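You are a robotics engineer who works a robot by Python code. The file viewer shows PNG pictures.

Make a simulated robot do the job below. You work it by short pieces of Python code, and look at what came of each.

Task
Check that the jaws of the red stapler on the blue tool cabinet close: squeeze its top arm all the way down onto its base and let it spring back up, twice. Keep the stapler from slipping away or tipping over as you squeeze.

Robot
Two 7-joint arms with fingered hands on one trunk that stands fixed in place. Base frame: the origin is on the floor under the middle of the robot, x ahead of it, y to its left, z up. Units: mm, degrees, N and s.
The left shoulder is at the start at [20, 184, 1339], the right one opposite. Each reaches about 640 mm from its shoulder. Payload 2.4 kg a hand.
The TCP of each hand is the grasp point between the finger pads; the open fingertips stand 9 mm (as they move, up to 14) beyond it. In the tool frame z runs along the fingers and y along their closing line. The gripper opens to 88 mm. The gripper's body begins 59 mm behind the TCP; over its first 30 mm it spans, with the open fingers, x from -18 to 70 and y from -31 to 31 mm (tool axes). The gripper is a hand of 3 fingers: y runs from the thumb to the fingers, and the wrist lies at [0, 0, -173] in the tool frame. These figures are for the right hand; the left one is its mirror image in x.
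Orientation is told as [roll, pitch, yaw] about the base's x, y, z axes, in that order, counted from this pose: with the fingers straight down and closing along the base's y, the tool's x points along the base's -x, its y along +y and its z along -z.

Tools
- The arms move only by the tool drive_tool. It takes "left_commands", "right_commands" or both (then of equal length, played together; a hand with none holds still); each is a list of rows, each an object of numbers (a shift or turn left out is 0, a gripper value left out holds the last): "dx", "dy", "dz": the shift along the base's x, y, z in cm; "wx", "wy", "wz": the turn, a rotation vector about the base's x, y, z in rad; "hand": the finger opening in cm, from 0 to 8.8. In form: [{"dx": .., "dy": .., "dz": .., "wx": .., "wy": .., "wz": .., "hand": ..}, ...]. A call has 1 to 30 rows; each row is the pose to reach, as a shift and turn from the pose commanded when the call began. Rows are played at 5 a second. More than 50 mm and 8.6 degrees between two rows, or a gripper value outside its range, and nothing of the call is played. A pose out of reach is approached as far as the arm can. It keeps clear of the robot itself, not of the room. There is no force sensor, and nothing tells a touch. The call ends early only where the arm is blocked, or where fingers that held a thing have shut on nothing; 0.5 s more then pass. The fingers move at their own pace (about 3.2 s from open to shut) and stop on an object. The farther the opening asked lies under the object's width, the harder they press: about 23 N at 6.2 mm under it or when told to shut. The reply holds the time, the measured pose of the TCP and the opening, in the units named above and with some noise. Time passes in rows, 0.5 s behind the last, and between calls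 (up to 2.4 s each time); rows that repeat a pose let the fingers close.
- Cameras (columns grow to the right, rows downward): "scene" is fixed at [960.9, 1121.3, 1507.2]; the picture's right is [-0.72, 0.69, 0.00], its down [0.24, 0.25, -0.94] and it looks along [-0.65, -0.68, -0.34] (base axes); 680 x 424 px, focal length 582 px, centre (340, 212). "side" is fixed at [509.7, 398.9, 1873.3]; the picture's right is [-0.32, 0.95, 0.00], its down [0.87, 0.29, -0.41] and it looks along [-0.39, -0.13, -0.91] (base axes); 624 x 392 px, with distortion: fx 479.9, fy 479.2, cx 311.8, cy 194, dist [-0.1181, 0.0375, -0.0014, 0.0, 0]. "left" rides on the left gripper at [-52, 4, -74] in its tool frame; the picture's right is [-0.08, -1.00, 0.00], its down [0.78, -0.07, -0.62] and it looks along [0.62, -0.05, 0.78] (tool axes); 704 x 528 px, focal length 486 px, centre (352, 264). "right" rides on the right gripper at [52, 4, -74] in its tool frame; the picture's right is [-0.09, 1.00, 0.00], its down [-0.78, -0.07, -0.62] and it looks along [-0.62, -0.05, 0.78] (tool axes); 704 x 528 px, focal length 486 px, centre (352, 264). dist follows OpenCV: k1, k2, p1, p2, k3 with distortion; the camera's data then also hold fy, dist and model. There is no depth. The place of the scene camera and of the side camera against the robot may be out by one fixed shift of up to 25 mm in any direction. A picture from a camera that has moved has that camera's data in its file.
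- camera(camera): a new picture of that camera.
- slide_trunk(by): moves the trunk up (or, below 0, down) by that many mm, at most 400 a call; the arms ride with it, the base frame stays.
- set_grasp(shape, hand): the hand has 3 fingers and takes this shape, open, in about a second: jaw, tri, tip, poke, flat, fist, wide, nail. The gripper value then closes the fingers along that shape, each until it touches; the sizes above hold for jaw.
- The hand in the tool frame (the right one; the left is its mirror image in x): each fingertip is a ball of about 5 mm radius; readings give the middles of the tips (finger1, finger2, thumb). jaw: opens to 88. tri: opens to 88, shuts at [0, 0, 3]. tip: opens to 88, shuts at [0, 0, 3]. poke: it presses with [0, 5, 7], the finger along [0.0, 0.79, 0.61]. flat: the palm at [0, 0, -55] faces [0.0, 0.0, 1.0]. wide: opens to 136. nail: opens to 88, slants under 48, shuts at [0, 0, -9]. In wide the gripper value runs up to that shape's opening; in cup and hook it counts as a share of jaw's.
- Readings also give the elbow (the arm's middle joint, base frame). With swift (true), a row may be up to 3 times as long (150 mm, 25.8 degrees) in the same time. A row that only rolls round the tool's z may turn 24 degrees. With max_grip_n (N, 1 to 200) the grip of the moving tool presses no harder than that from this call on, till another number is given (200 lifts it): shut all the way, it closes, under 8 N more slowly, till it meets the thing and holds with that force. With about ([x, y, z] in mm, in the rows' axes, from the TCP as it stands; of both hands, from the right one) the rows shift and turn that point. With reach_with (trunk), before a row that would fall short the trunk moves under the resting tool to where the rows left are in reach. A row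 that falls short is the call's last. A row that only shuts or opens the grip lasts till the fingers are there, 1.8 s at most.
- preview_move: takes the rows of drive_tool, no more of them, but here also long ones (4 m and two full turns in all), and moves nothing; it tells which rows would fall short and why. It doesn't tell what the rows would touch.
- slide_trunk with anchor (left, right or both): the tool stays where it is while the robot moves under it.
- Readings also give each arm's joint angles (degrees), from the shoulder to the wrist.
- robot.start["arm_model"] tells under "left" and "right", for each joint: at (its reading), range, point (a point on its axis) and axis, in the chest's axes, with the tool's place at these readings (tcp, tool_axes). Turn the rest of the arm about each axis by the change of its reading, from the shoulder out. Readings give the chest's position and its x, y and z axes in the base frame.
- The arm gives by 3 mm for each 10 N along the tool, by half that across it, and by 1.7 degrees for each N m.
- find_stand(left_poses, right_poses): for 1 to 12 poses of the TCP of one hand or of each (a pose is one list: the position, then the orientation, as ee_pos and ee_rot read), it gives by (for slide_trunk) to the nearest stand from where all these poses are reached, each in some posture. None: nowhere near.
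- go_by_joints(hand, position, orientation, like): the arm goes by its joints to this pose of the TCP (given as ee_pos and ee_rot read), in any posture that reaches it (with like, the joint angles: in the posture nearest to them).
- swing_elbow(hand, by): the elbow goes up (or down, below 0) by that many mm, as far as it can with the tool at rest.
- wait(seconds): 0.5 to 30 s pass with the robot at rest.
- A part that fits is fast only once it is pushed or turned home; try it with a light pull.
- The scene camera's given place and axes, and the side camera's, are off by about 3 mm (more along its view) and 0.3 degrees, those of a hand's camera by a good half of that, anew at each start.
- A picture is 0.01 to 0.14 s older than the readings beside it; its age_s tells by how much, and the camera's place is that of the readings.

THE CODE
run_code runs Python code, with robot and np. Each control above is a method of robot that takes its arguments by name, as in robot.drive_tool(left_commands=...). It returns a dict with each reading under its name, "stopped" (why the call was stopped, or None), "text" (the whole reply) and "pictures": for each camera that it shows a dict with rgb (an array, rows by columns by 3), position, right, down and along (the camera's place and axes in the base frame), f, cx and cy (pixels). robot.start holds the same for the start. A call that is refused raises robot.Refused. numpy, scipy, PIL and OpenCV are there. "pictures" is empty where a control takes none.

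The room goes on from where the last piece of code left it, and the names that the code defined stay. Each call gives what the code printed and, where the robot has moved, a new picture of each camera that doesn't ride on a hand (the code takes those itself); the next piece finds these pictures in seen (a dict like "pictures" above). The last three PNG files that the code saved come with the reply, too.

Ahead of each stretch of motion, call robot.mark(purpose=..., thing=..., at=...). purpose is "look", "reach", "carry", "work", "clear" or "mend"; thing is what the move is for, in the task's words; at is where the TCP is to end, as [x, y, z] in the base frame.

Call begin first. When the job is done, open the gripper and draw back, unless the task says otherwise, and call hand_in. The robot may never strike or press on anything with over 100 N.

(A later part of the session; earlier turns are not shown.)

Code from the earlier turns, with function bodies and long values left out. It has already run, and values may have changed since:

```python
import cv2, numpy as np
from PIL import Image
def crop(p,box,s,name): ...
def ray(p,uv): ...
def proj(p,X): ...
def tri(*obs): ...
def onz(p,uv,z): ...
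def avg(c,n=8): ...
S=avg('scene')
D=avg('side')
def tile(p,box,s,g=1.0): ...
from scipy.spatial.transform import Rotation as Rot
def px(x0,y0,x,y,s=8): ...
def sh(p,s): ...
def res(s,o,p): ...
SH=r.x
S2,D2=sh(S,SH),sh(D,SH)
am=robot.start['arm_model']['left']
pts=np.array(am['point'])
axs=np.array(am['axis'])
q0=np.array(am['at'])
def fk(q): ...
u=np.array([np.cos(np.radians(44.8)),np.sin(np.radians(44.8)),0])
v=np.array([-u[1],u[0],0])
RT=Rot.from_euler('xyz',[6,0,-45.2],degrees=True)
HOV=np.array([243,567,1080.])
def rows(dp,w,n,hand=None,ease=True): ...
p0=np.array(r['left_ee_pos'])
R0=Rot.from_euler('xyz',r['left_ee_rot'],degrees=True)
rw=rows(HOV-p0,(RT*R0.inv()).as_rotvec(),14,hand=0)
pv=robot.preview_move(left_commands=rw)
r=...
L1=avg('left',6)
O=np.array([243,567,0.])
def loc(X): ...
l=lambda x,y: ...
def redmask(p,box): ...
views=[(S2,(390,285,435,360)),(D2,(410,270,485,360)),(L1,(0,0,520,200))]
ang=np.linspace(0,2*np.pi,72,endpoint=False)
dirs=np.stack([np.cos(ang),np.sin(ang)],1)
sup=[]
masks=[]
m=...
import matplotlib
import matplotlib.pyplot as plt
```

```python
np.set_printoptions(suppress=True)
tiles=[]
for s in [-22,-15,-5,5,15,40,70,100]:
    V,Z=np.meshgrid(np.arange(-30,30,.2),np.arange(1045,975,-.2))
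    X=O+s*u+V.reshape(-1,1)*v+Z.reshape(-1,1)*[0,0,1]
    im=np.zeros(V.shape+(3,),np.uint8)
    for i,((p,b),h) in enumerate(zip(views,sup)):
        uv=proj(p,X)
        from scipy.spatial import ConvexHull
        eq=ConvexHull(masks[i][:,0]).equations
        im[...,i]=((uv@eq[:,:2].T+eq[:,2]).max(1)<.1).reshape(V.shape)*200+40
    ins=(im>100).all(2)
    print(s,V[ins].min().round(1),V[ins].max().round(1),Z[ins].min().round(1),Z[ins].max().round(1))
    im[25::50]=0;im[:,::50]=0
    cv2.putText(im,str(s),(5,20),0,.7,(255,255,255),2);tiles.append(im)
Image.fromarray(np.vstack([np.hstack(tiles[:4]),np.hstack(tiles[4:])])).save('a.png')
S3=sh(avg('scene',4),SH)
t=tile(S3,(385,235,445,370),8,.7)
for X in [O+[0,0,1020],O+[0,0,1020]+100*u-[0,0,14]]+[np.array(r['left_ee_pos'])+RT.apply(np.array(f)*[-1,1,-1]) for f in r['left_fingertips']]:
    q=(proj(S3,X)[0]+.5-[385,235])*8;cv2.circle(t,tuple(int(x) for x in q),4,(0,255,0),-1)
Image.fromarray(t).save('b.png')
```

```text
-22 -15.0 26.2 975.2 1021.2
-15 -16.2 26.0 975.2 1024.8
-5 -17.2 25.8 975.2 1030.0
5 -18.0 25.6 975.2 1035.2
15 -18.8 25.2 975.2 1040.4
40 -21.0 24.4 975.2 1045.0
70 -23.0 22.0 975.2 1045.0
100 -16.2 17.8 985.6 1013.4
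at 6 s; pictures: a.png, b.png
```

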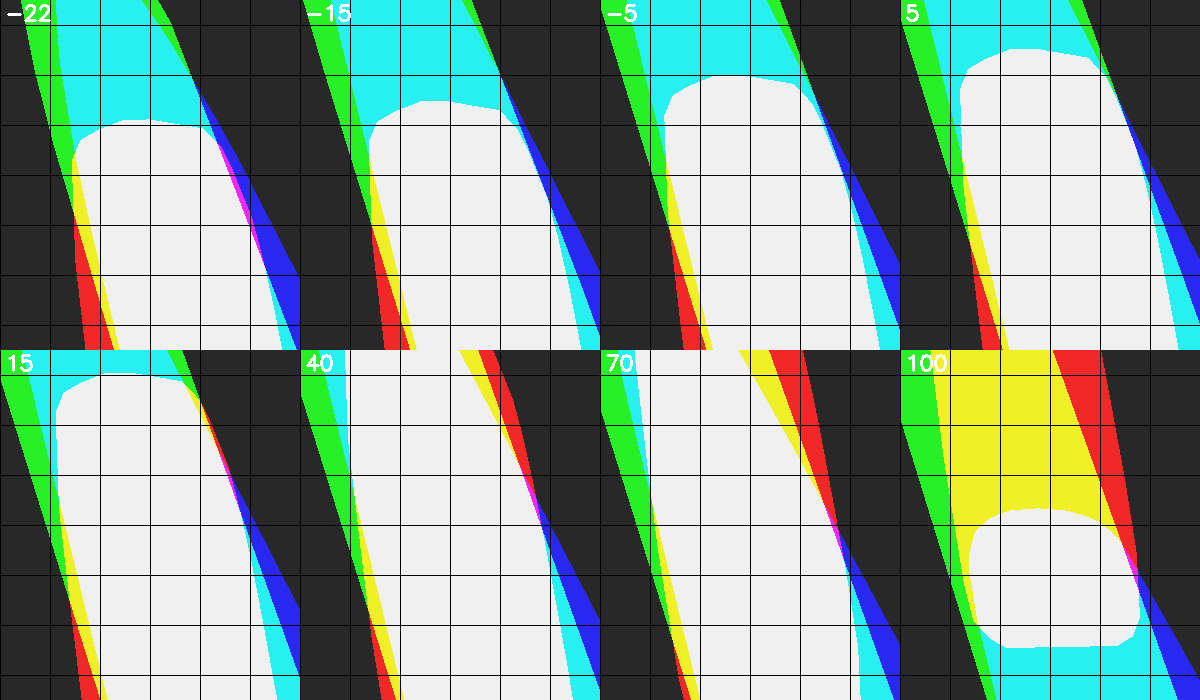

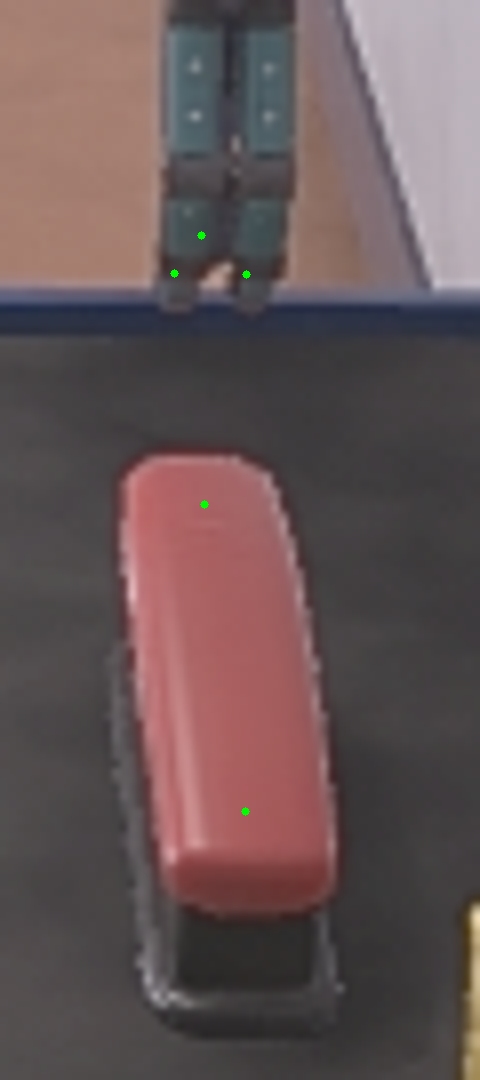

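```python
cmd=HOV.copy();log=[]
def go(way):
    global cmd,r
    rw=[dict(dx=float(p[0]-cmd[0])/10,dy=float(p[1]-cmd[1])/10,dz=float(p[2]-cmd[2])/10) for p in way]
    r=robot.drive_tool(left_commands=rw);cmd=np.array(way[-1],float)
    L=avg('left',4);log.append((cmd.copy(),r,L))
    print('stopped',r['stopped'],'cmd',loc(cmd),'meas',loc(r['left_ee_pos']),r['left_ee_rot'],'fk',loc(fk(r['left_joint angles'])[0]+[0,0,1189]),'cam',loc(L['position']-RT.apply([52.2,4.6,74.3])),r['left_fingertips'],r['chest position'])
    if r['stopped']:print(r['text'])
    return L
W=lambda s,z,t=0:O+s*u+t*v+[0,0,z]
robot.mark(purpose='reach',thing='top arm of the red stapler',at=W(0,1032).tolist())
La=go([W(0,z) for z in [1072,1057,1043,1035,1032]])
robot.mark(purpose='work',thing='top arm of the red stapler',at=W(-3,1003).tolist())
Lb=go([W(-(1029-z)*.13,z) for z in [1028,1024,1020,1016,1012]])
Image.fromarray(np.hstack([tile(La,(0,0,704,528),1,.7),tile(Lb,(0,0,704,528),1,.7)])).save('a.png')
Image.fromarray(np.hstack([tile(avg('scene',3),(380,280,450,380),8,.55),tile(avg('side',3),(400,265,495,365),8,.55)])).save('b.png')
```

```text
stopped None cmd [   0.    0. 1032.] meas [   0.1   -0.7 1032.3] [6.0, -0.2, -45.1] fk [   0.6   -1.  1032.9] cam [   0.3    0.4 1033. ] [[-8.2, -2.9, 2.3], [7.5, -2.3, 1.8], [-0.3, 2.2, -0.2]] [1.0, 0.9, 1188.5]
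stopped None cmd [  -2.2    0.  1012. ] meas [  -2.7   -1.4 1012.9] [6.0, -0.1, -45.2] fk [  -3.1   -0.1 1013.7] cam [  -4.9    0.5 1012.2] [[-8.1, -2.9, 0.7], [7.9, -3.9, 0.6], [-0.5, 3.9, -1.1]] [0.9, 0.5, 1188.6]
at 9 s; pictures: scene, side, a.png, b.png
```

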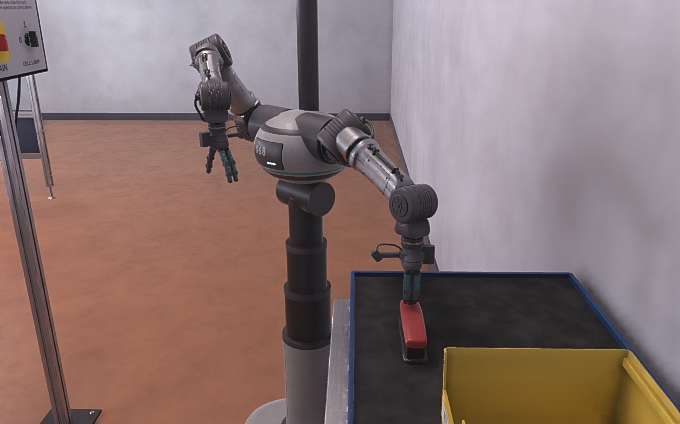

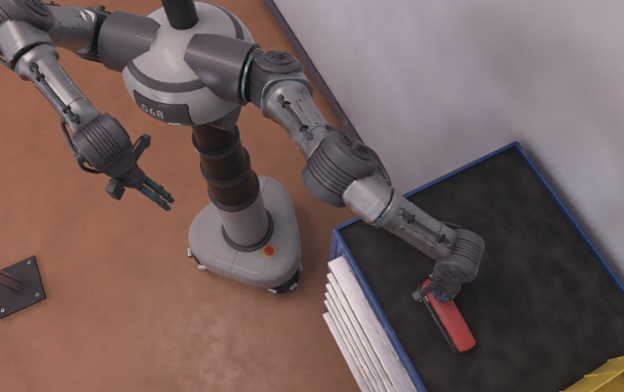

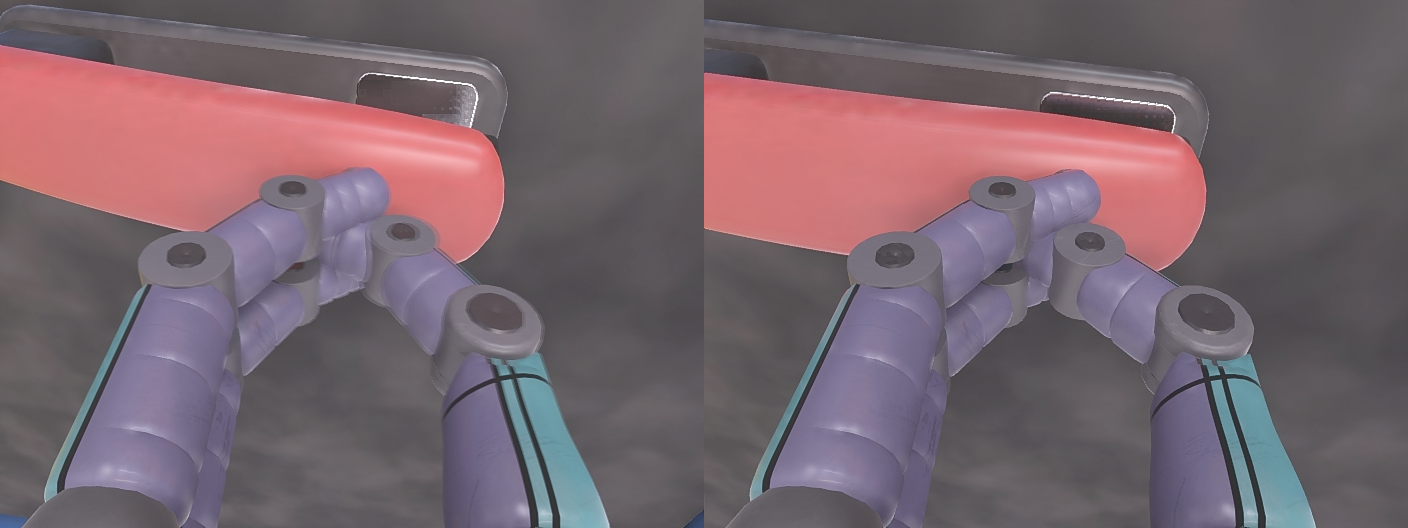

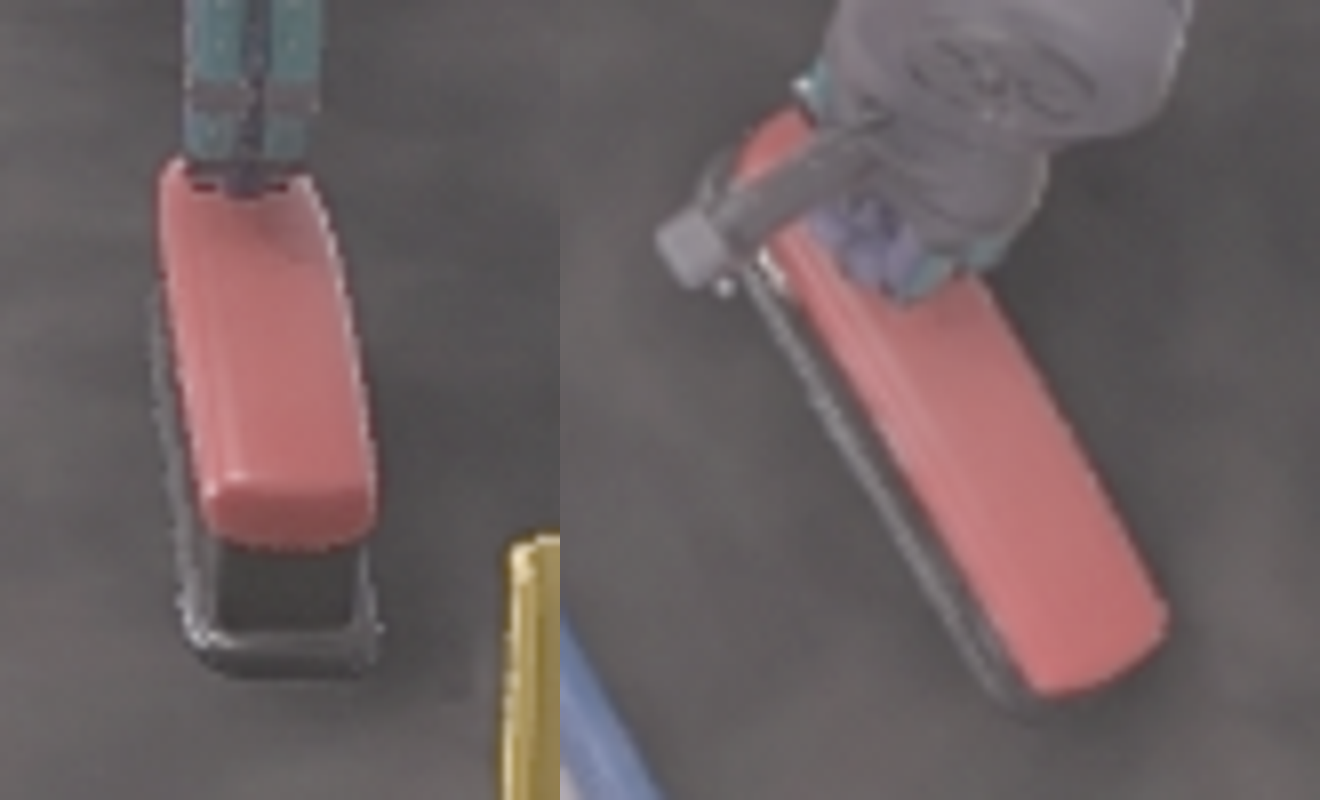

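```python
Sb=avg('scene',4)
Lc=go([W(-2.5,1008),W(-2.8,1005),W(-3,1002)])
Sc=avg('scene',4)
Image.fromarray(np.hstack([tile(Lb,(0,0,704,528),1,.7),tile(Lc,(0,0,704,528),1,.7)])).save('a.png')
Image.fromarray(np.hstack([tile(p,(380,280,450,380),7,.55) for p in [S,Sb,Sc]])).save('b.png')
```

```text
stopped None cmd [  -3.    0. 1002.] meas [  -4.8   -0.6 1007.1] [6.2, -0.1, -45.2] fk [  -4.4    0.7 1008. ] cam [  -6.1    0.3 1008.2] [[-7.8, -4.3, 0.1], [8.0, -4.2, 0.2], [0.6, 5.1, -2.4]] [-1.1, -1.2, 1187.9]
at 10 s; pictures: scene, side, a.png, b.png
```

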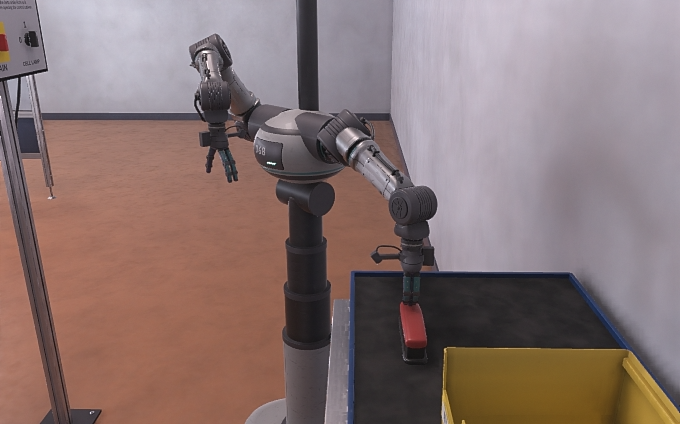

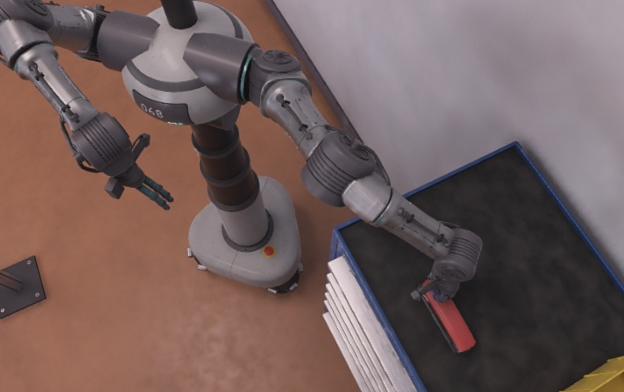

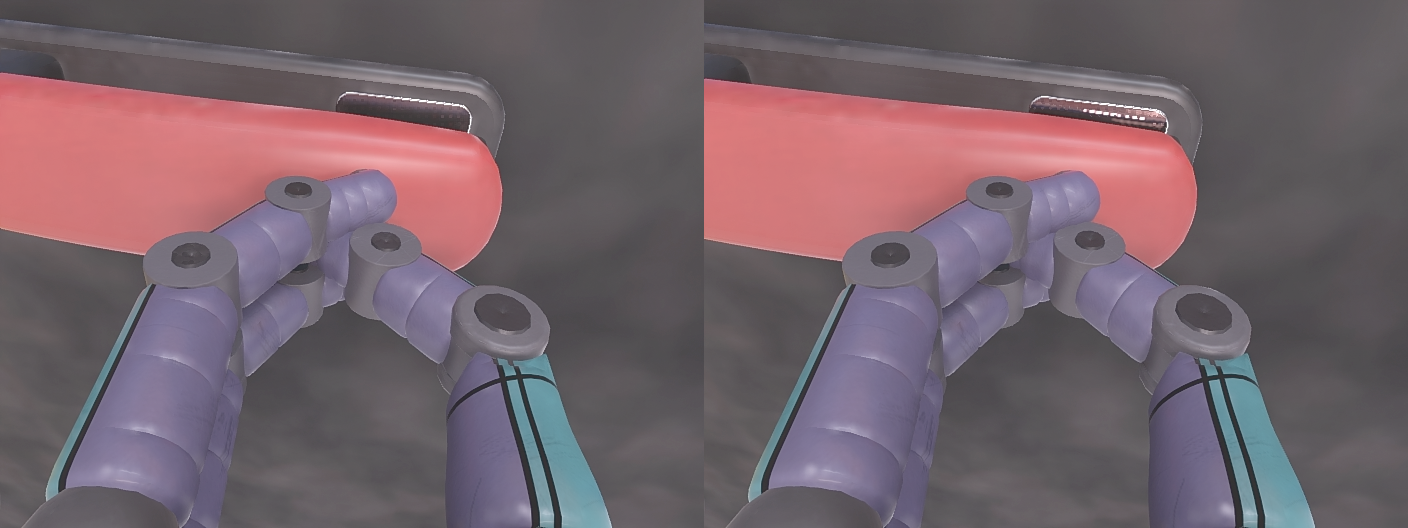

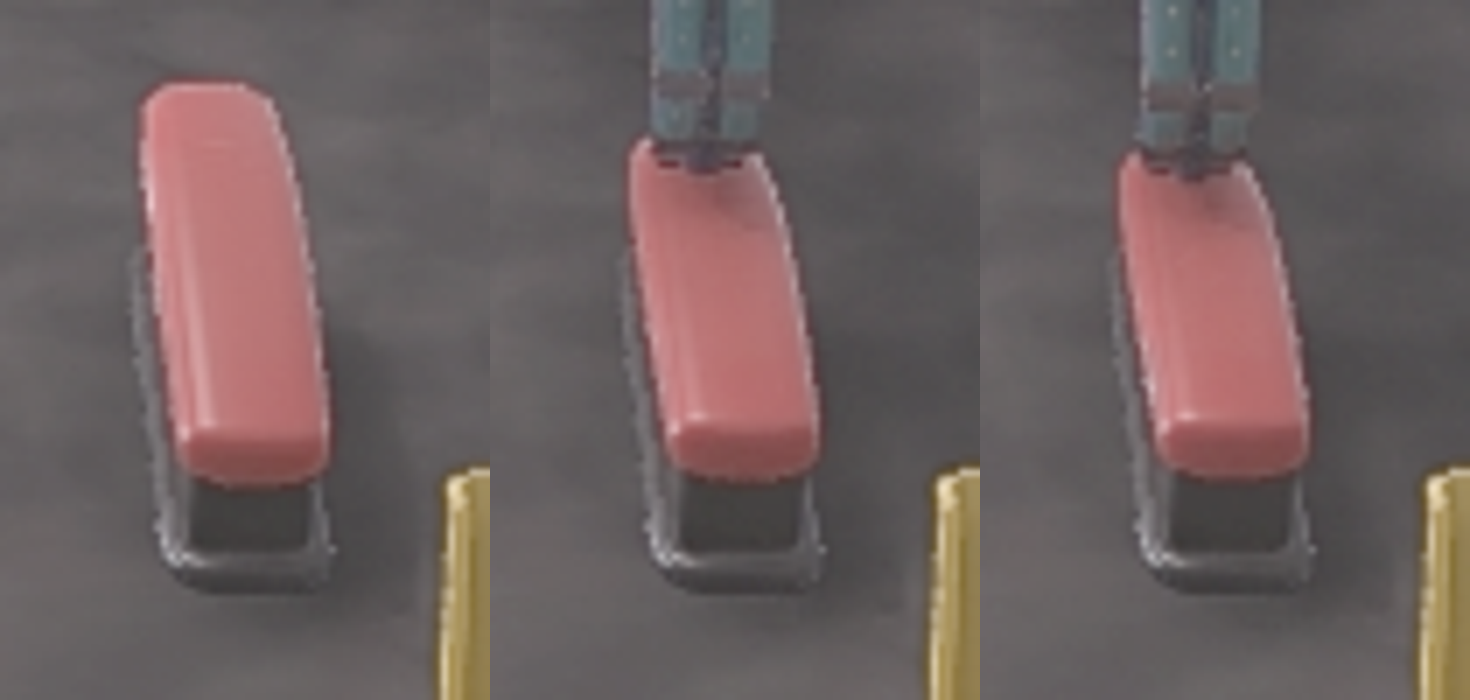

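```python
Ld=go([W(-3,999),W(-3,996),W(-3,994)])
Sd=avg('scene',4)
Image.fromarray(np.vstack([tile(p,(200,40,540,280),3,.7) for p in [Lc,Ld]])).save('a.png')
Image.fromarray(np.hstack([tile(p,(380,280,450,380),7,.55) for p in [Sb,Sc,Sd]])).save('b.png')
```

```text
stopped None cmd [ -3.   0. 994.] meas [  -4.6   -0.5 1007.7] [6.4, 0.1, -45.4] fk [  -2.4    0.4 1006. ] cam [  -7.     0.7 1007.1] [[-8.0, -4.6, 0.1], [8.0, -4.2, 0.2], [-0.3, 3.8, -2.1]] [-1.5, -3.0, 1189.4]
at 11 s; pictures: scene, side, a.png, b.png
```

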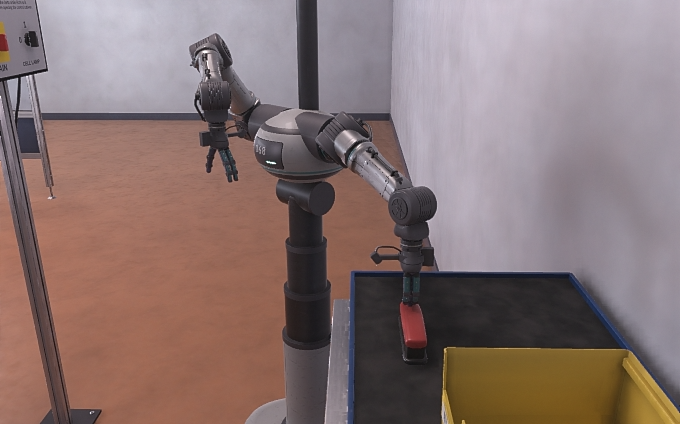

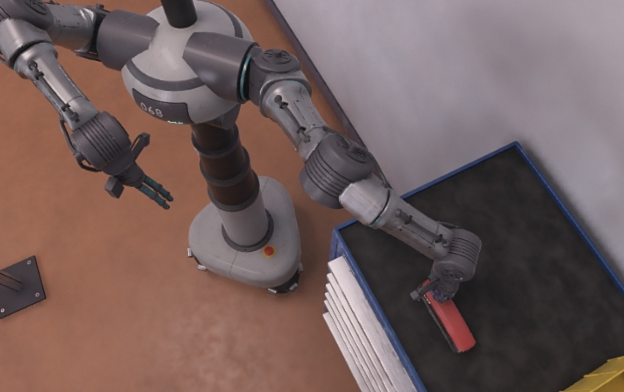

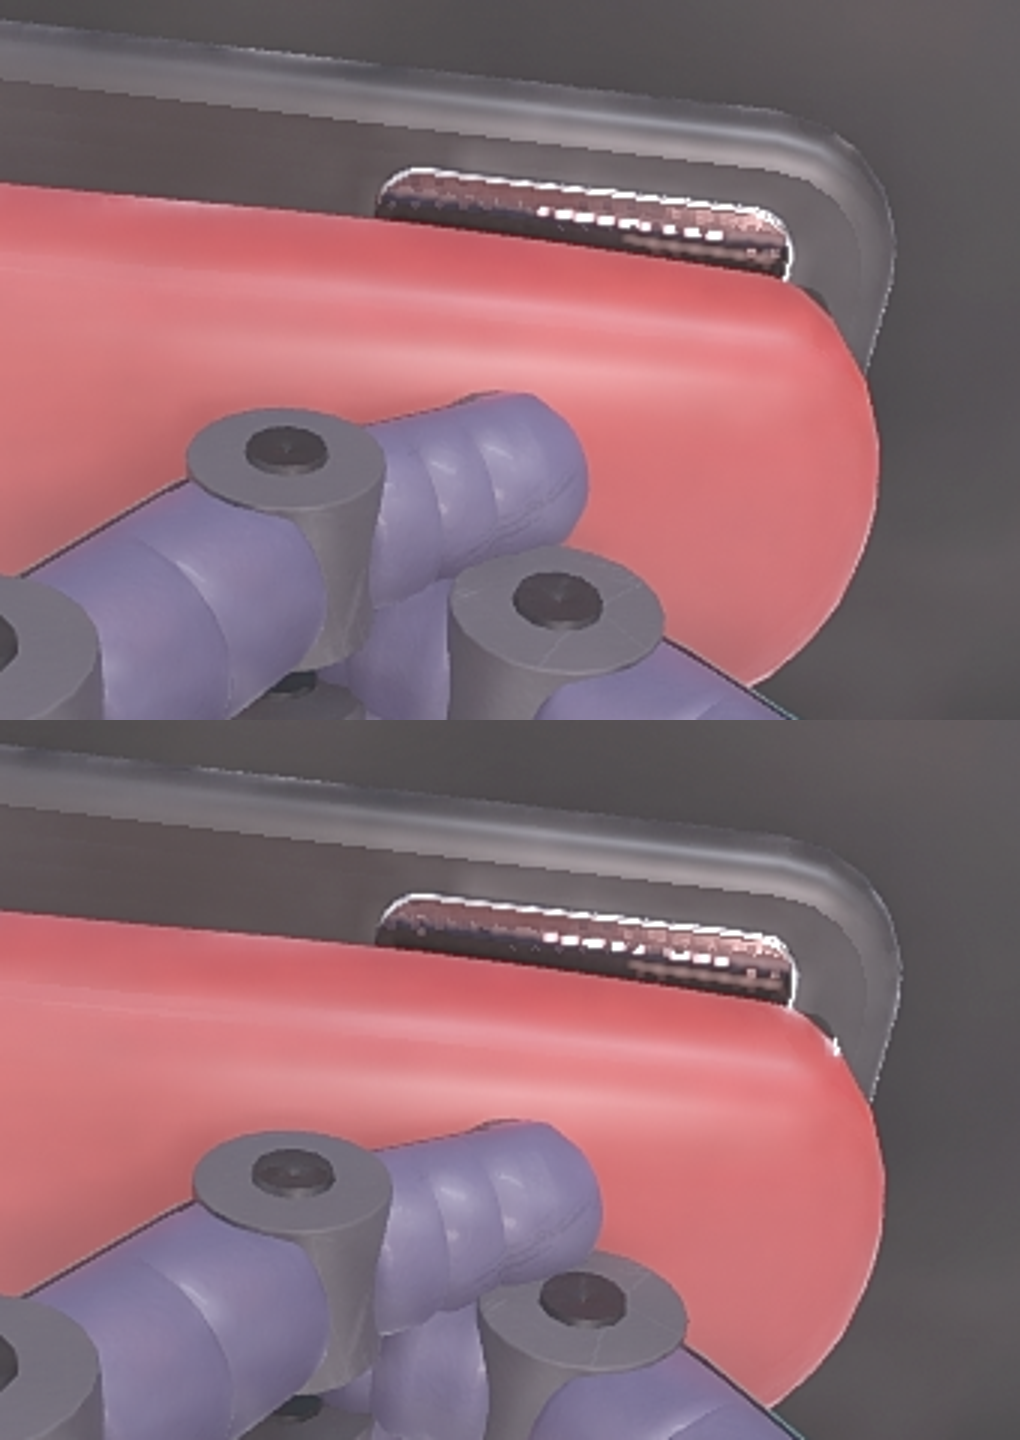

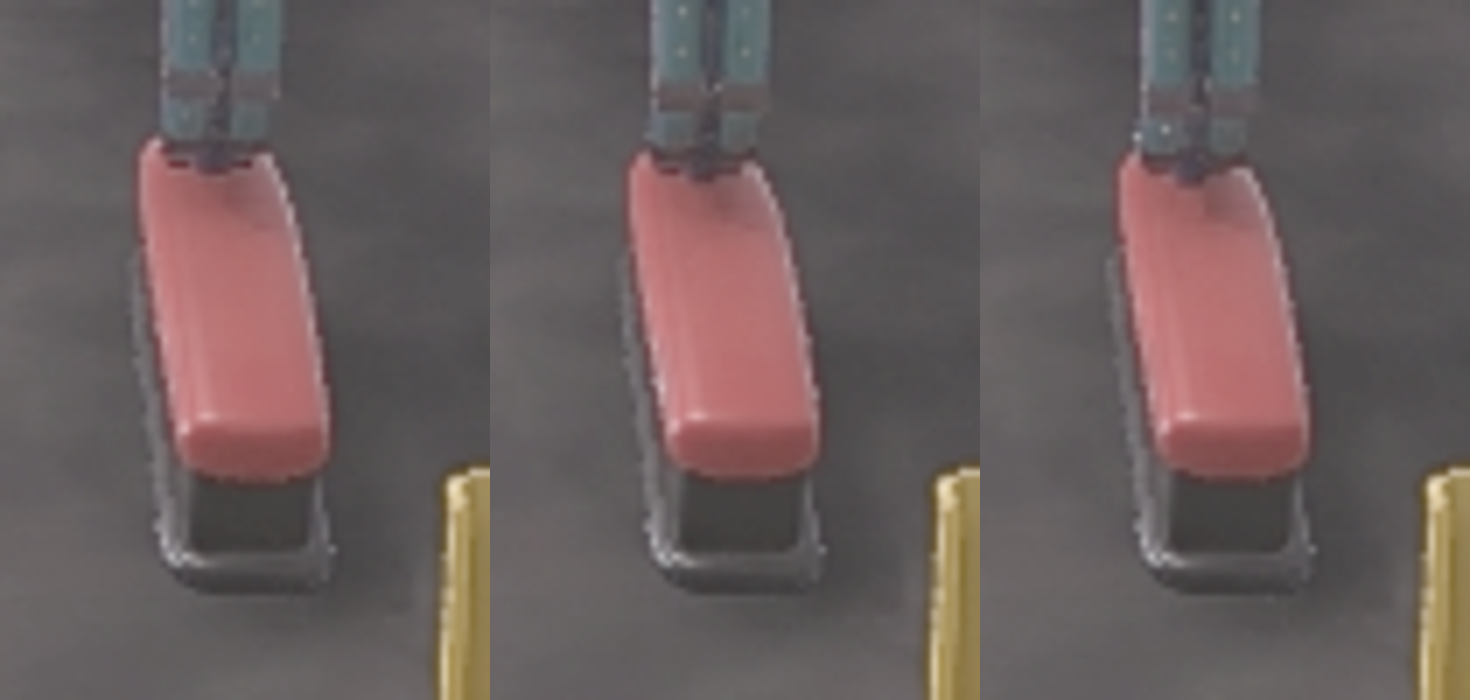

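```python
def rect(p,z,s=14):
    U,V=np.meshgrid(np.arange(-42,40,1/s),np.arange(-21,3,1/s))
    X=O+U.reshape(-1,1)*u+V.reshape(-1,1)*v+[0,0,z]
    uv=proj(p,X).reshape(U.shape+(2,)).astype(np.float32)
    a=(255*(p['rgb']/255.)**.65).astype(np.uint8)
    im=cv2.remap(a,uv[...,0],uv[...,1],cv2.INTER_CUBIC)
    for vv in [-20,-15,-10,-5,0]:
        y=int((vv+21)*s);im[y,:40]=(0,255,0);cv2.putText(im,str(vv),(42,y+5),0,.5,(0,255,0),1)
    return im
Image.fromarray(np.vstack([rect(p,965) for p in [L1,La,Lb,Ld]])).save('a.png')
Dd=avg('side',6)
Image.fromarray(np.hstack([tile(D,(410,270,460,320),14,.55),tile(Dd,(410,270,460,320),14,.55)])).save('b.png')
```

```text
at 11 s; pictures: a.png, b.png
```

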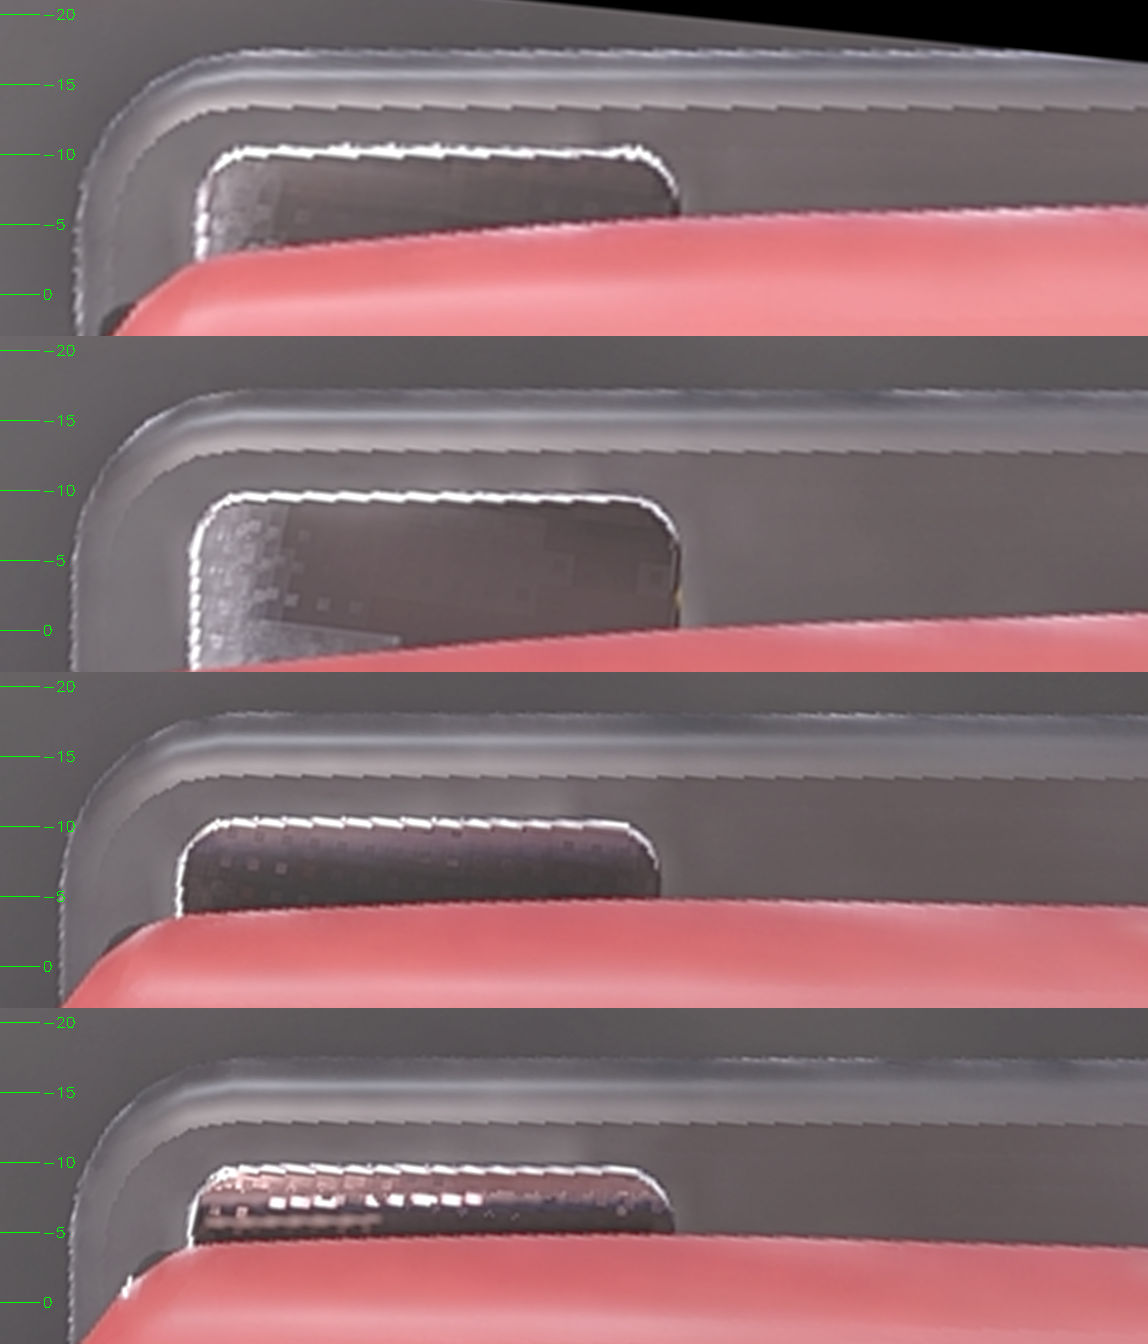

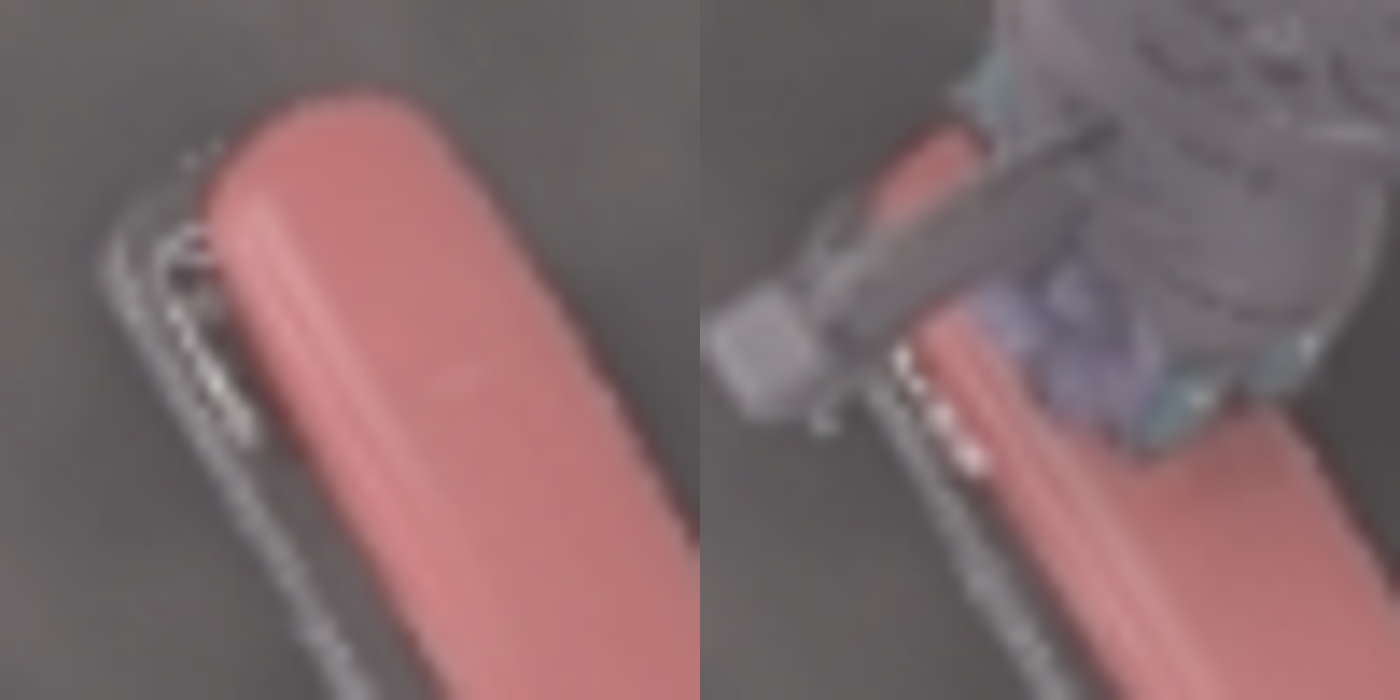

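```python
robot.mark(purpose='work',thing='top arm of the red stapler',at=W(0,1035).tolist())
Le=go([W(-3,998),W(-2.8,1005),W(-2.1,1013),W(-1,1021),W(0,1029),W(0,1035)])
Se=avg('scene',4)
Image.fromarray(np.hstack([tile(La,(0,0,704,528),1,.7),tile(Le,(0,0,704,528),1,.7)])).save('a.png')
Image.fromarray(np.hstack([tile(p,(380,280,450,380),7,.55) for p in [S,Sd,Se]])).save('b.png')
```

```text
stopped None cmd [   0.    0. 1035.] meas [   0.7   -0.8 1035.5] [6.1, -0.2, -45.2] fk [  -0.1    0.4 1035.6] cam [  -0.1    2.2 1035.8] [[-7.9, -2.8, 2.4], [7.7, -3.6, 1.7], [0.0, 3.1, 0.0]] [0.2, -0.3, 1190.2]
at 13 s; pictures: scene, side, a.png, b.png
```

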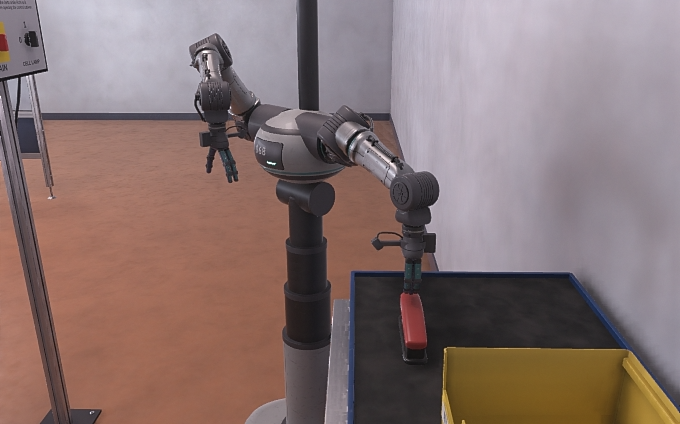

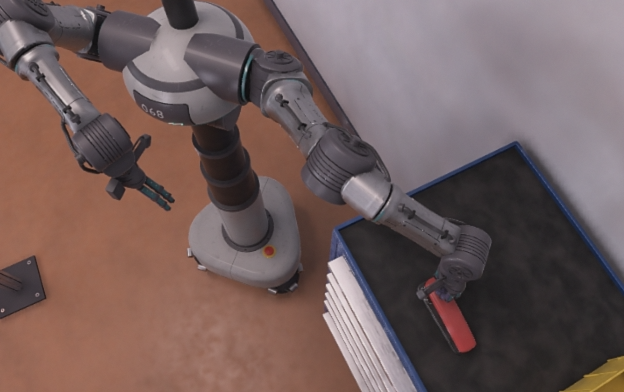

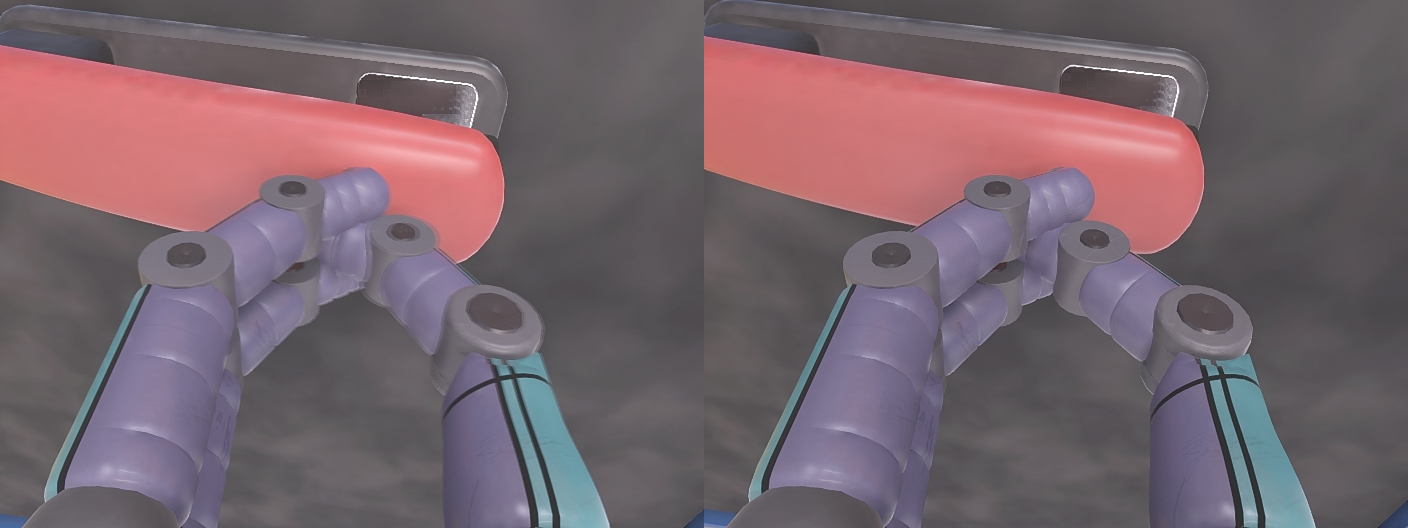

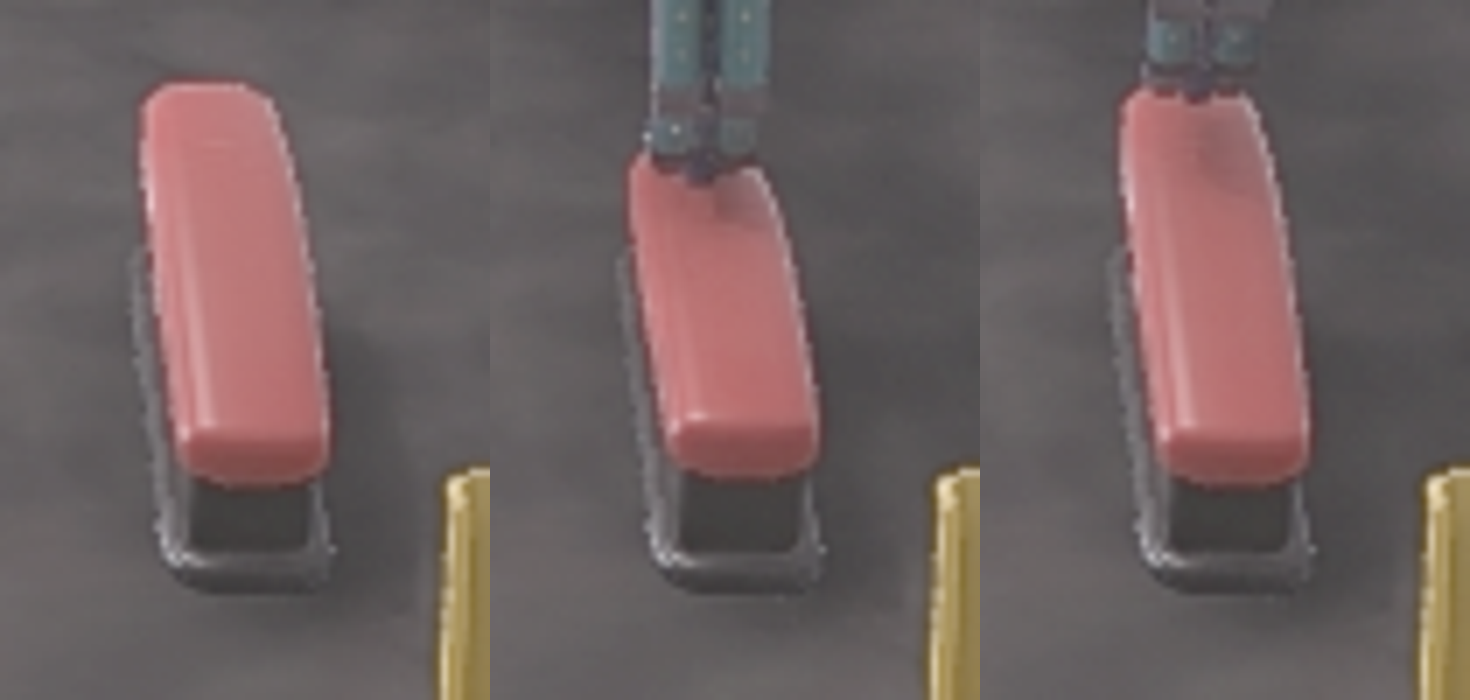

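```python
robot.mark(purpose='work',thing='top arm of the red stapler',at=W(-4,1007).tolist())
Lf=go([W(0,1030),W(-.8,1023),W(-1.7,1016),W(-2.5,1009),W(-3,1003),W(-3,998),W(-3,995)])
Sf=avg('scene',4)
Image.fromarray(np.vstack([tile(p,(200,40,540,220),3,.7) for p in [Ld,Lf]])).save('a.png')
Image.fromarray(np.hstack([tile(p,(380,280,450,380),7,.55) for p in [S,Sd,Sf]])).save('b.png')
```

```text
stopped None cmd [ -3.   0. 995.] meas [  -5.5   -0.6 1008.3] [6.4, 0.1, -45.4] fk [  -3.     0.4 1005.2] cam [  -6.6    0.3 1007. ] [[-7.5, -5.2, 0.2], [9.2, -5.0, -1.1], [-0.2, 5.2, -2.8]] [-3.1, -2.9, 1187.9]
at 15 s; pictures: scene, side, a.png, b.png
```

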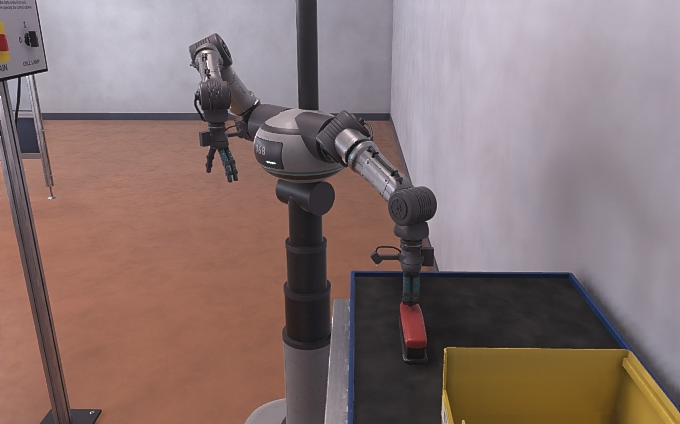

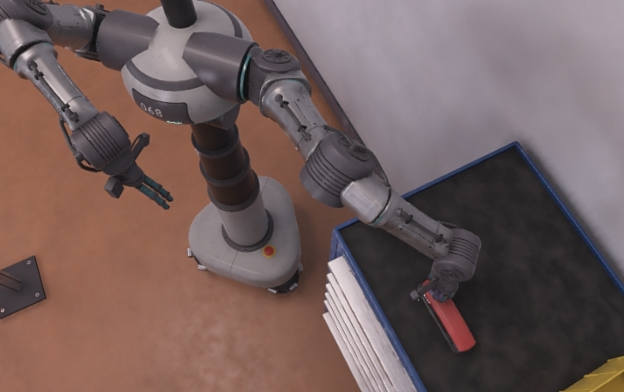

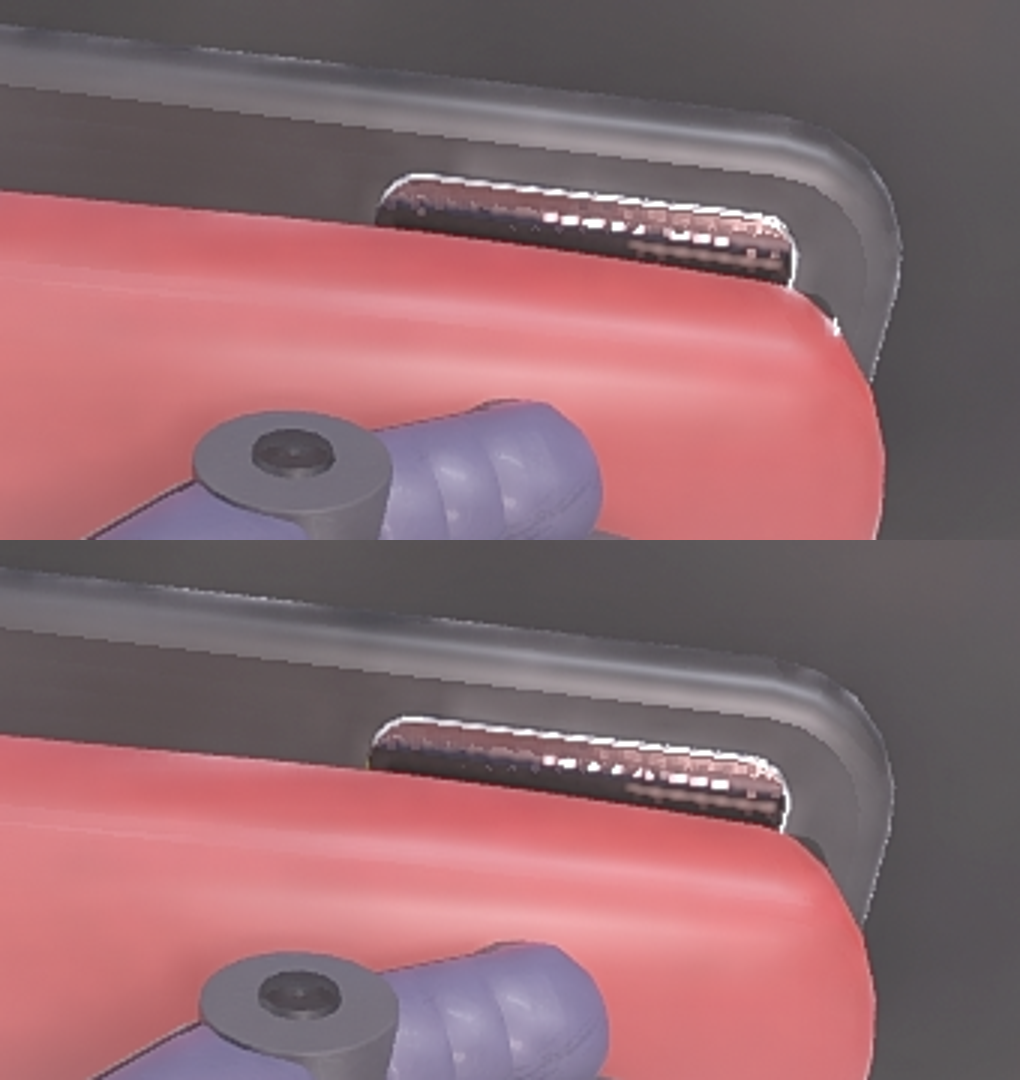

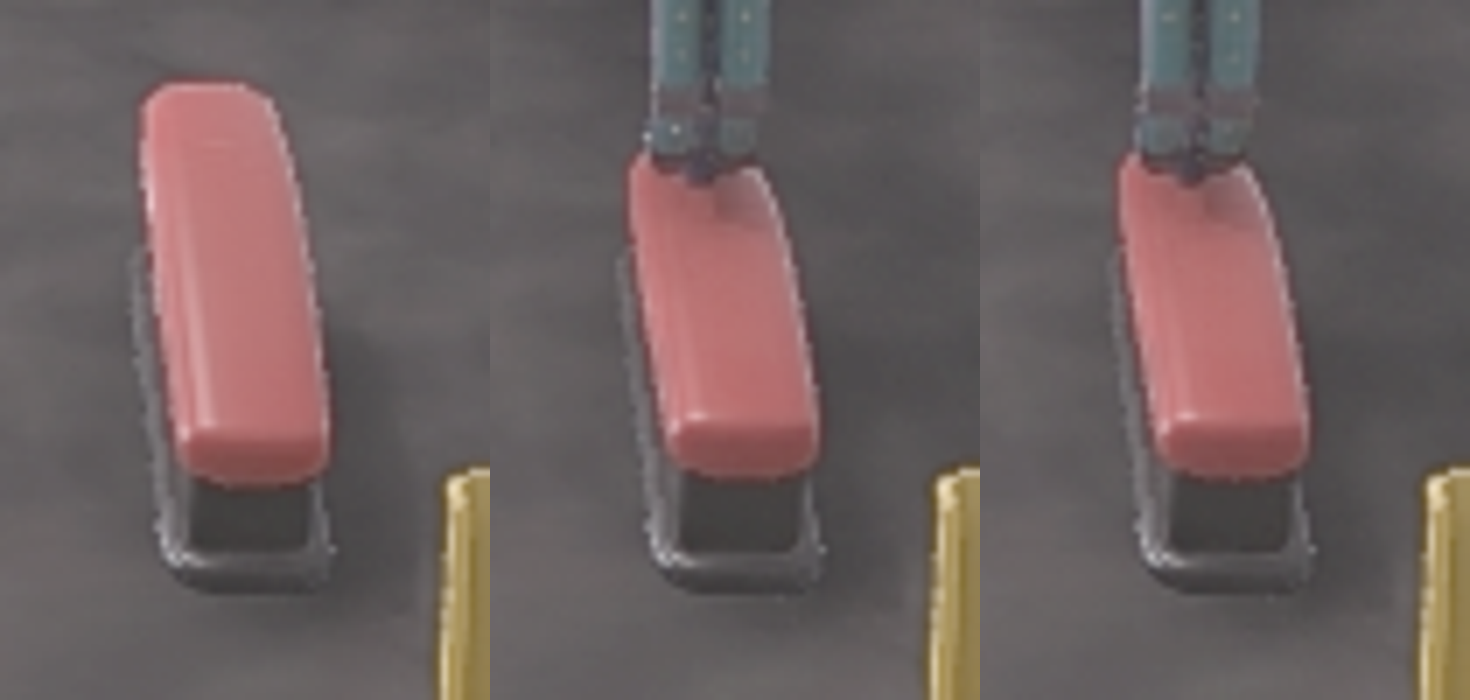

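```python
way=[W(-3,999),W(-2.8,1006),W(-2.1,1014),W(-1,1022),W(0,1032),W(-2,1046),W(-9,1064),W(-20,1083),W(-34,1101),W(-48,1117),W(-61,1130),W(-71,1140),W(-78,1147),W(-80,1150)]
rw=[dict(dx=float(p[0]-cmd[0])/10,dy=float(p[1]-cmd[1])/10,dz=float(p[2]-cmd[2])/10) for p in way]
for d in rw[6:]: d['hand']=8.8
pv=robot.preview_move(left_commands=rw);print(pv['text'])
if 'would fall short' not in pv['text']:
    robot.mark(purpose='clear',thing='red stapler',at=way[-1].tolist())
    r=robot.drive_tool(left_commands=rw);cmd=way[-1];print(r['text'])
    Sg=avg('scene',4);Dg=avg('side',4)
    Image.fromarray(np.hstack([tile(p,(380,280,450,380),5,.55) for p in [S,Sg]]+[tile(p,(405,265,490,365),5,.55) for p in [D,Dg]])).save('a.png')
    Image.fromarray(avg('left',1)['rgb']).save('b.png')
```

```text
every row is in reach
left fingertips at the last pose, as now bent (base frame): [[188.0, 501.0, 1150.0], [177.0, 513.0, 1150.0], [190.0, 514.0, 1153.0]]
clock: 18.0
left_ee_pos: [186.9, 512.4, 1149.3]
left_ee_rot: [6.1, 0.0, -45.3]
left_gripper_width: 88.0
left_shape: jaw
left_fingertips: [[-8.4, 48.9, 3.1], [7.4, 49.3, 2.5], [-0.6, -49.6, 3.5]]
left_joint angles: [138.3, 16.9, -83.6, 85.2, 45.6, -72.9, -49.8]
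left_elbow: [167.5, 278.6, 1353.5]
right_ee_pos: [273.4, 32.9, 1136.1]
right_ee_rot: [-0.1, -0.1, 0.1]
right_gripper_width: 87.9
right_shape: jaw
right_fingertips: [[7.8, 50.0, 4.6], [-8.0, 49.1, 3.5], [-0.2, -50.0, 1.9]]
right_joint angles: [146.3, -3.8, 54.6, 92.8, -27.5, -66.0, -27.7]
right_elbow: [162.5, -145.8, 1379.1]
left joints allow a turn about the tool's z of: [150.0, -230.0]
trunk travel left (down, up): [-403.0, 427.0]
chest position: [-0.0, 0.2, 1190.1]
chest axes: [[1.0, 0.0, -0.0002], [0.0, 1.0, -0.0002], [0.0002, 0.0002, 1.0]]
at 18 s; pictures: scene, side, a.png, b.png
```

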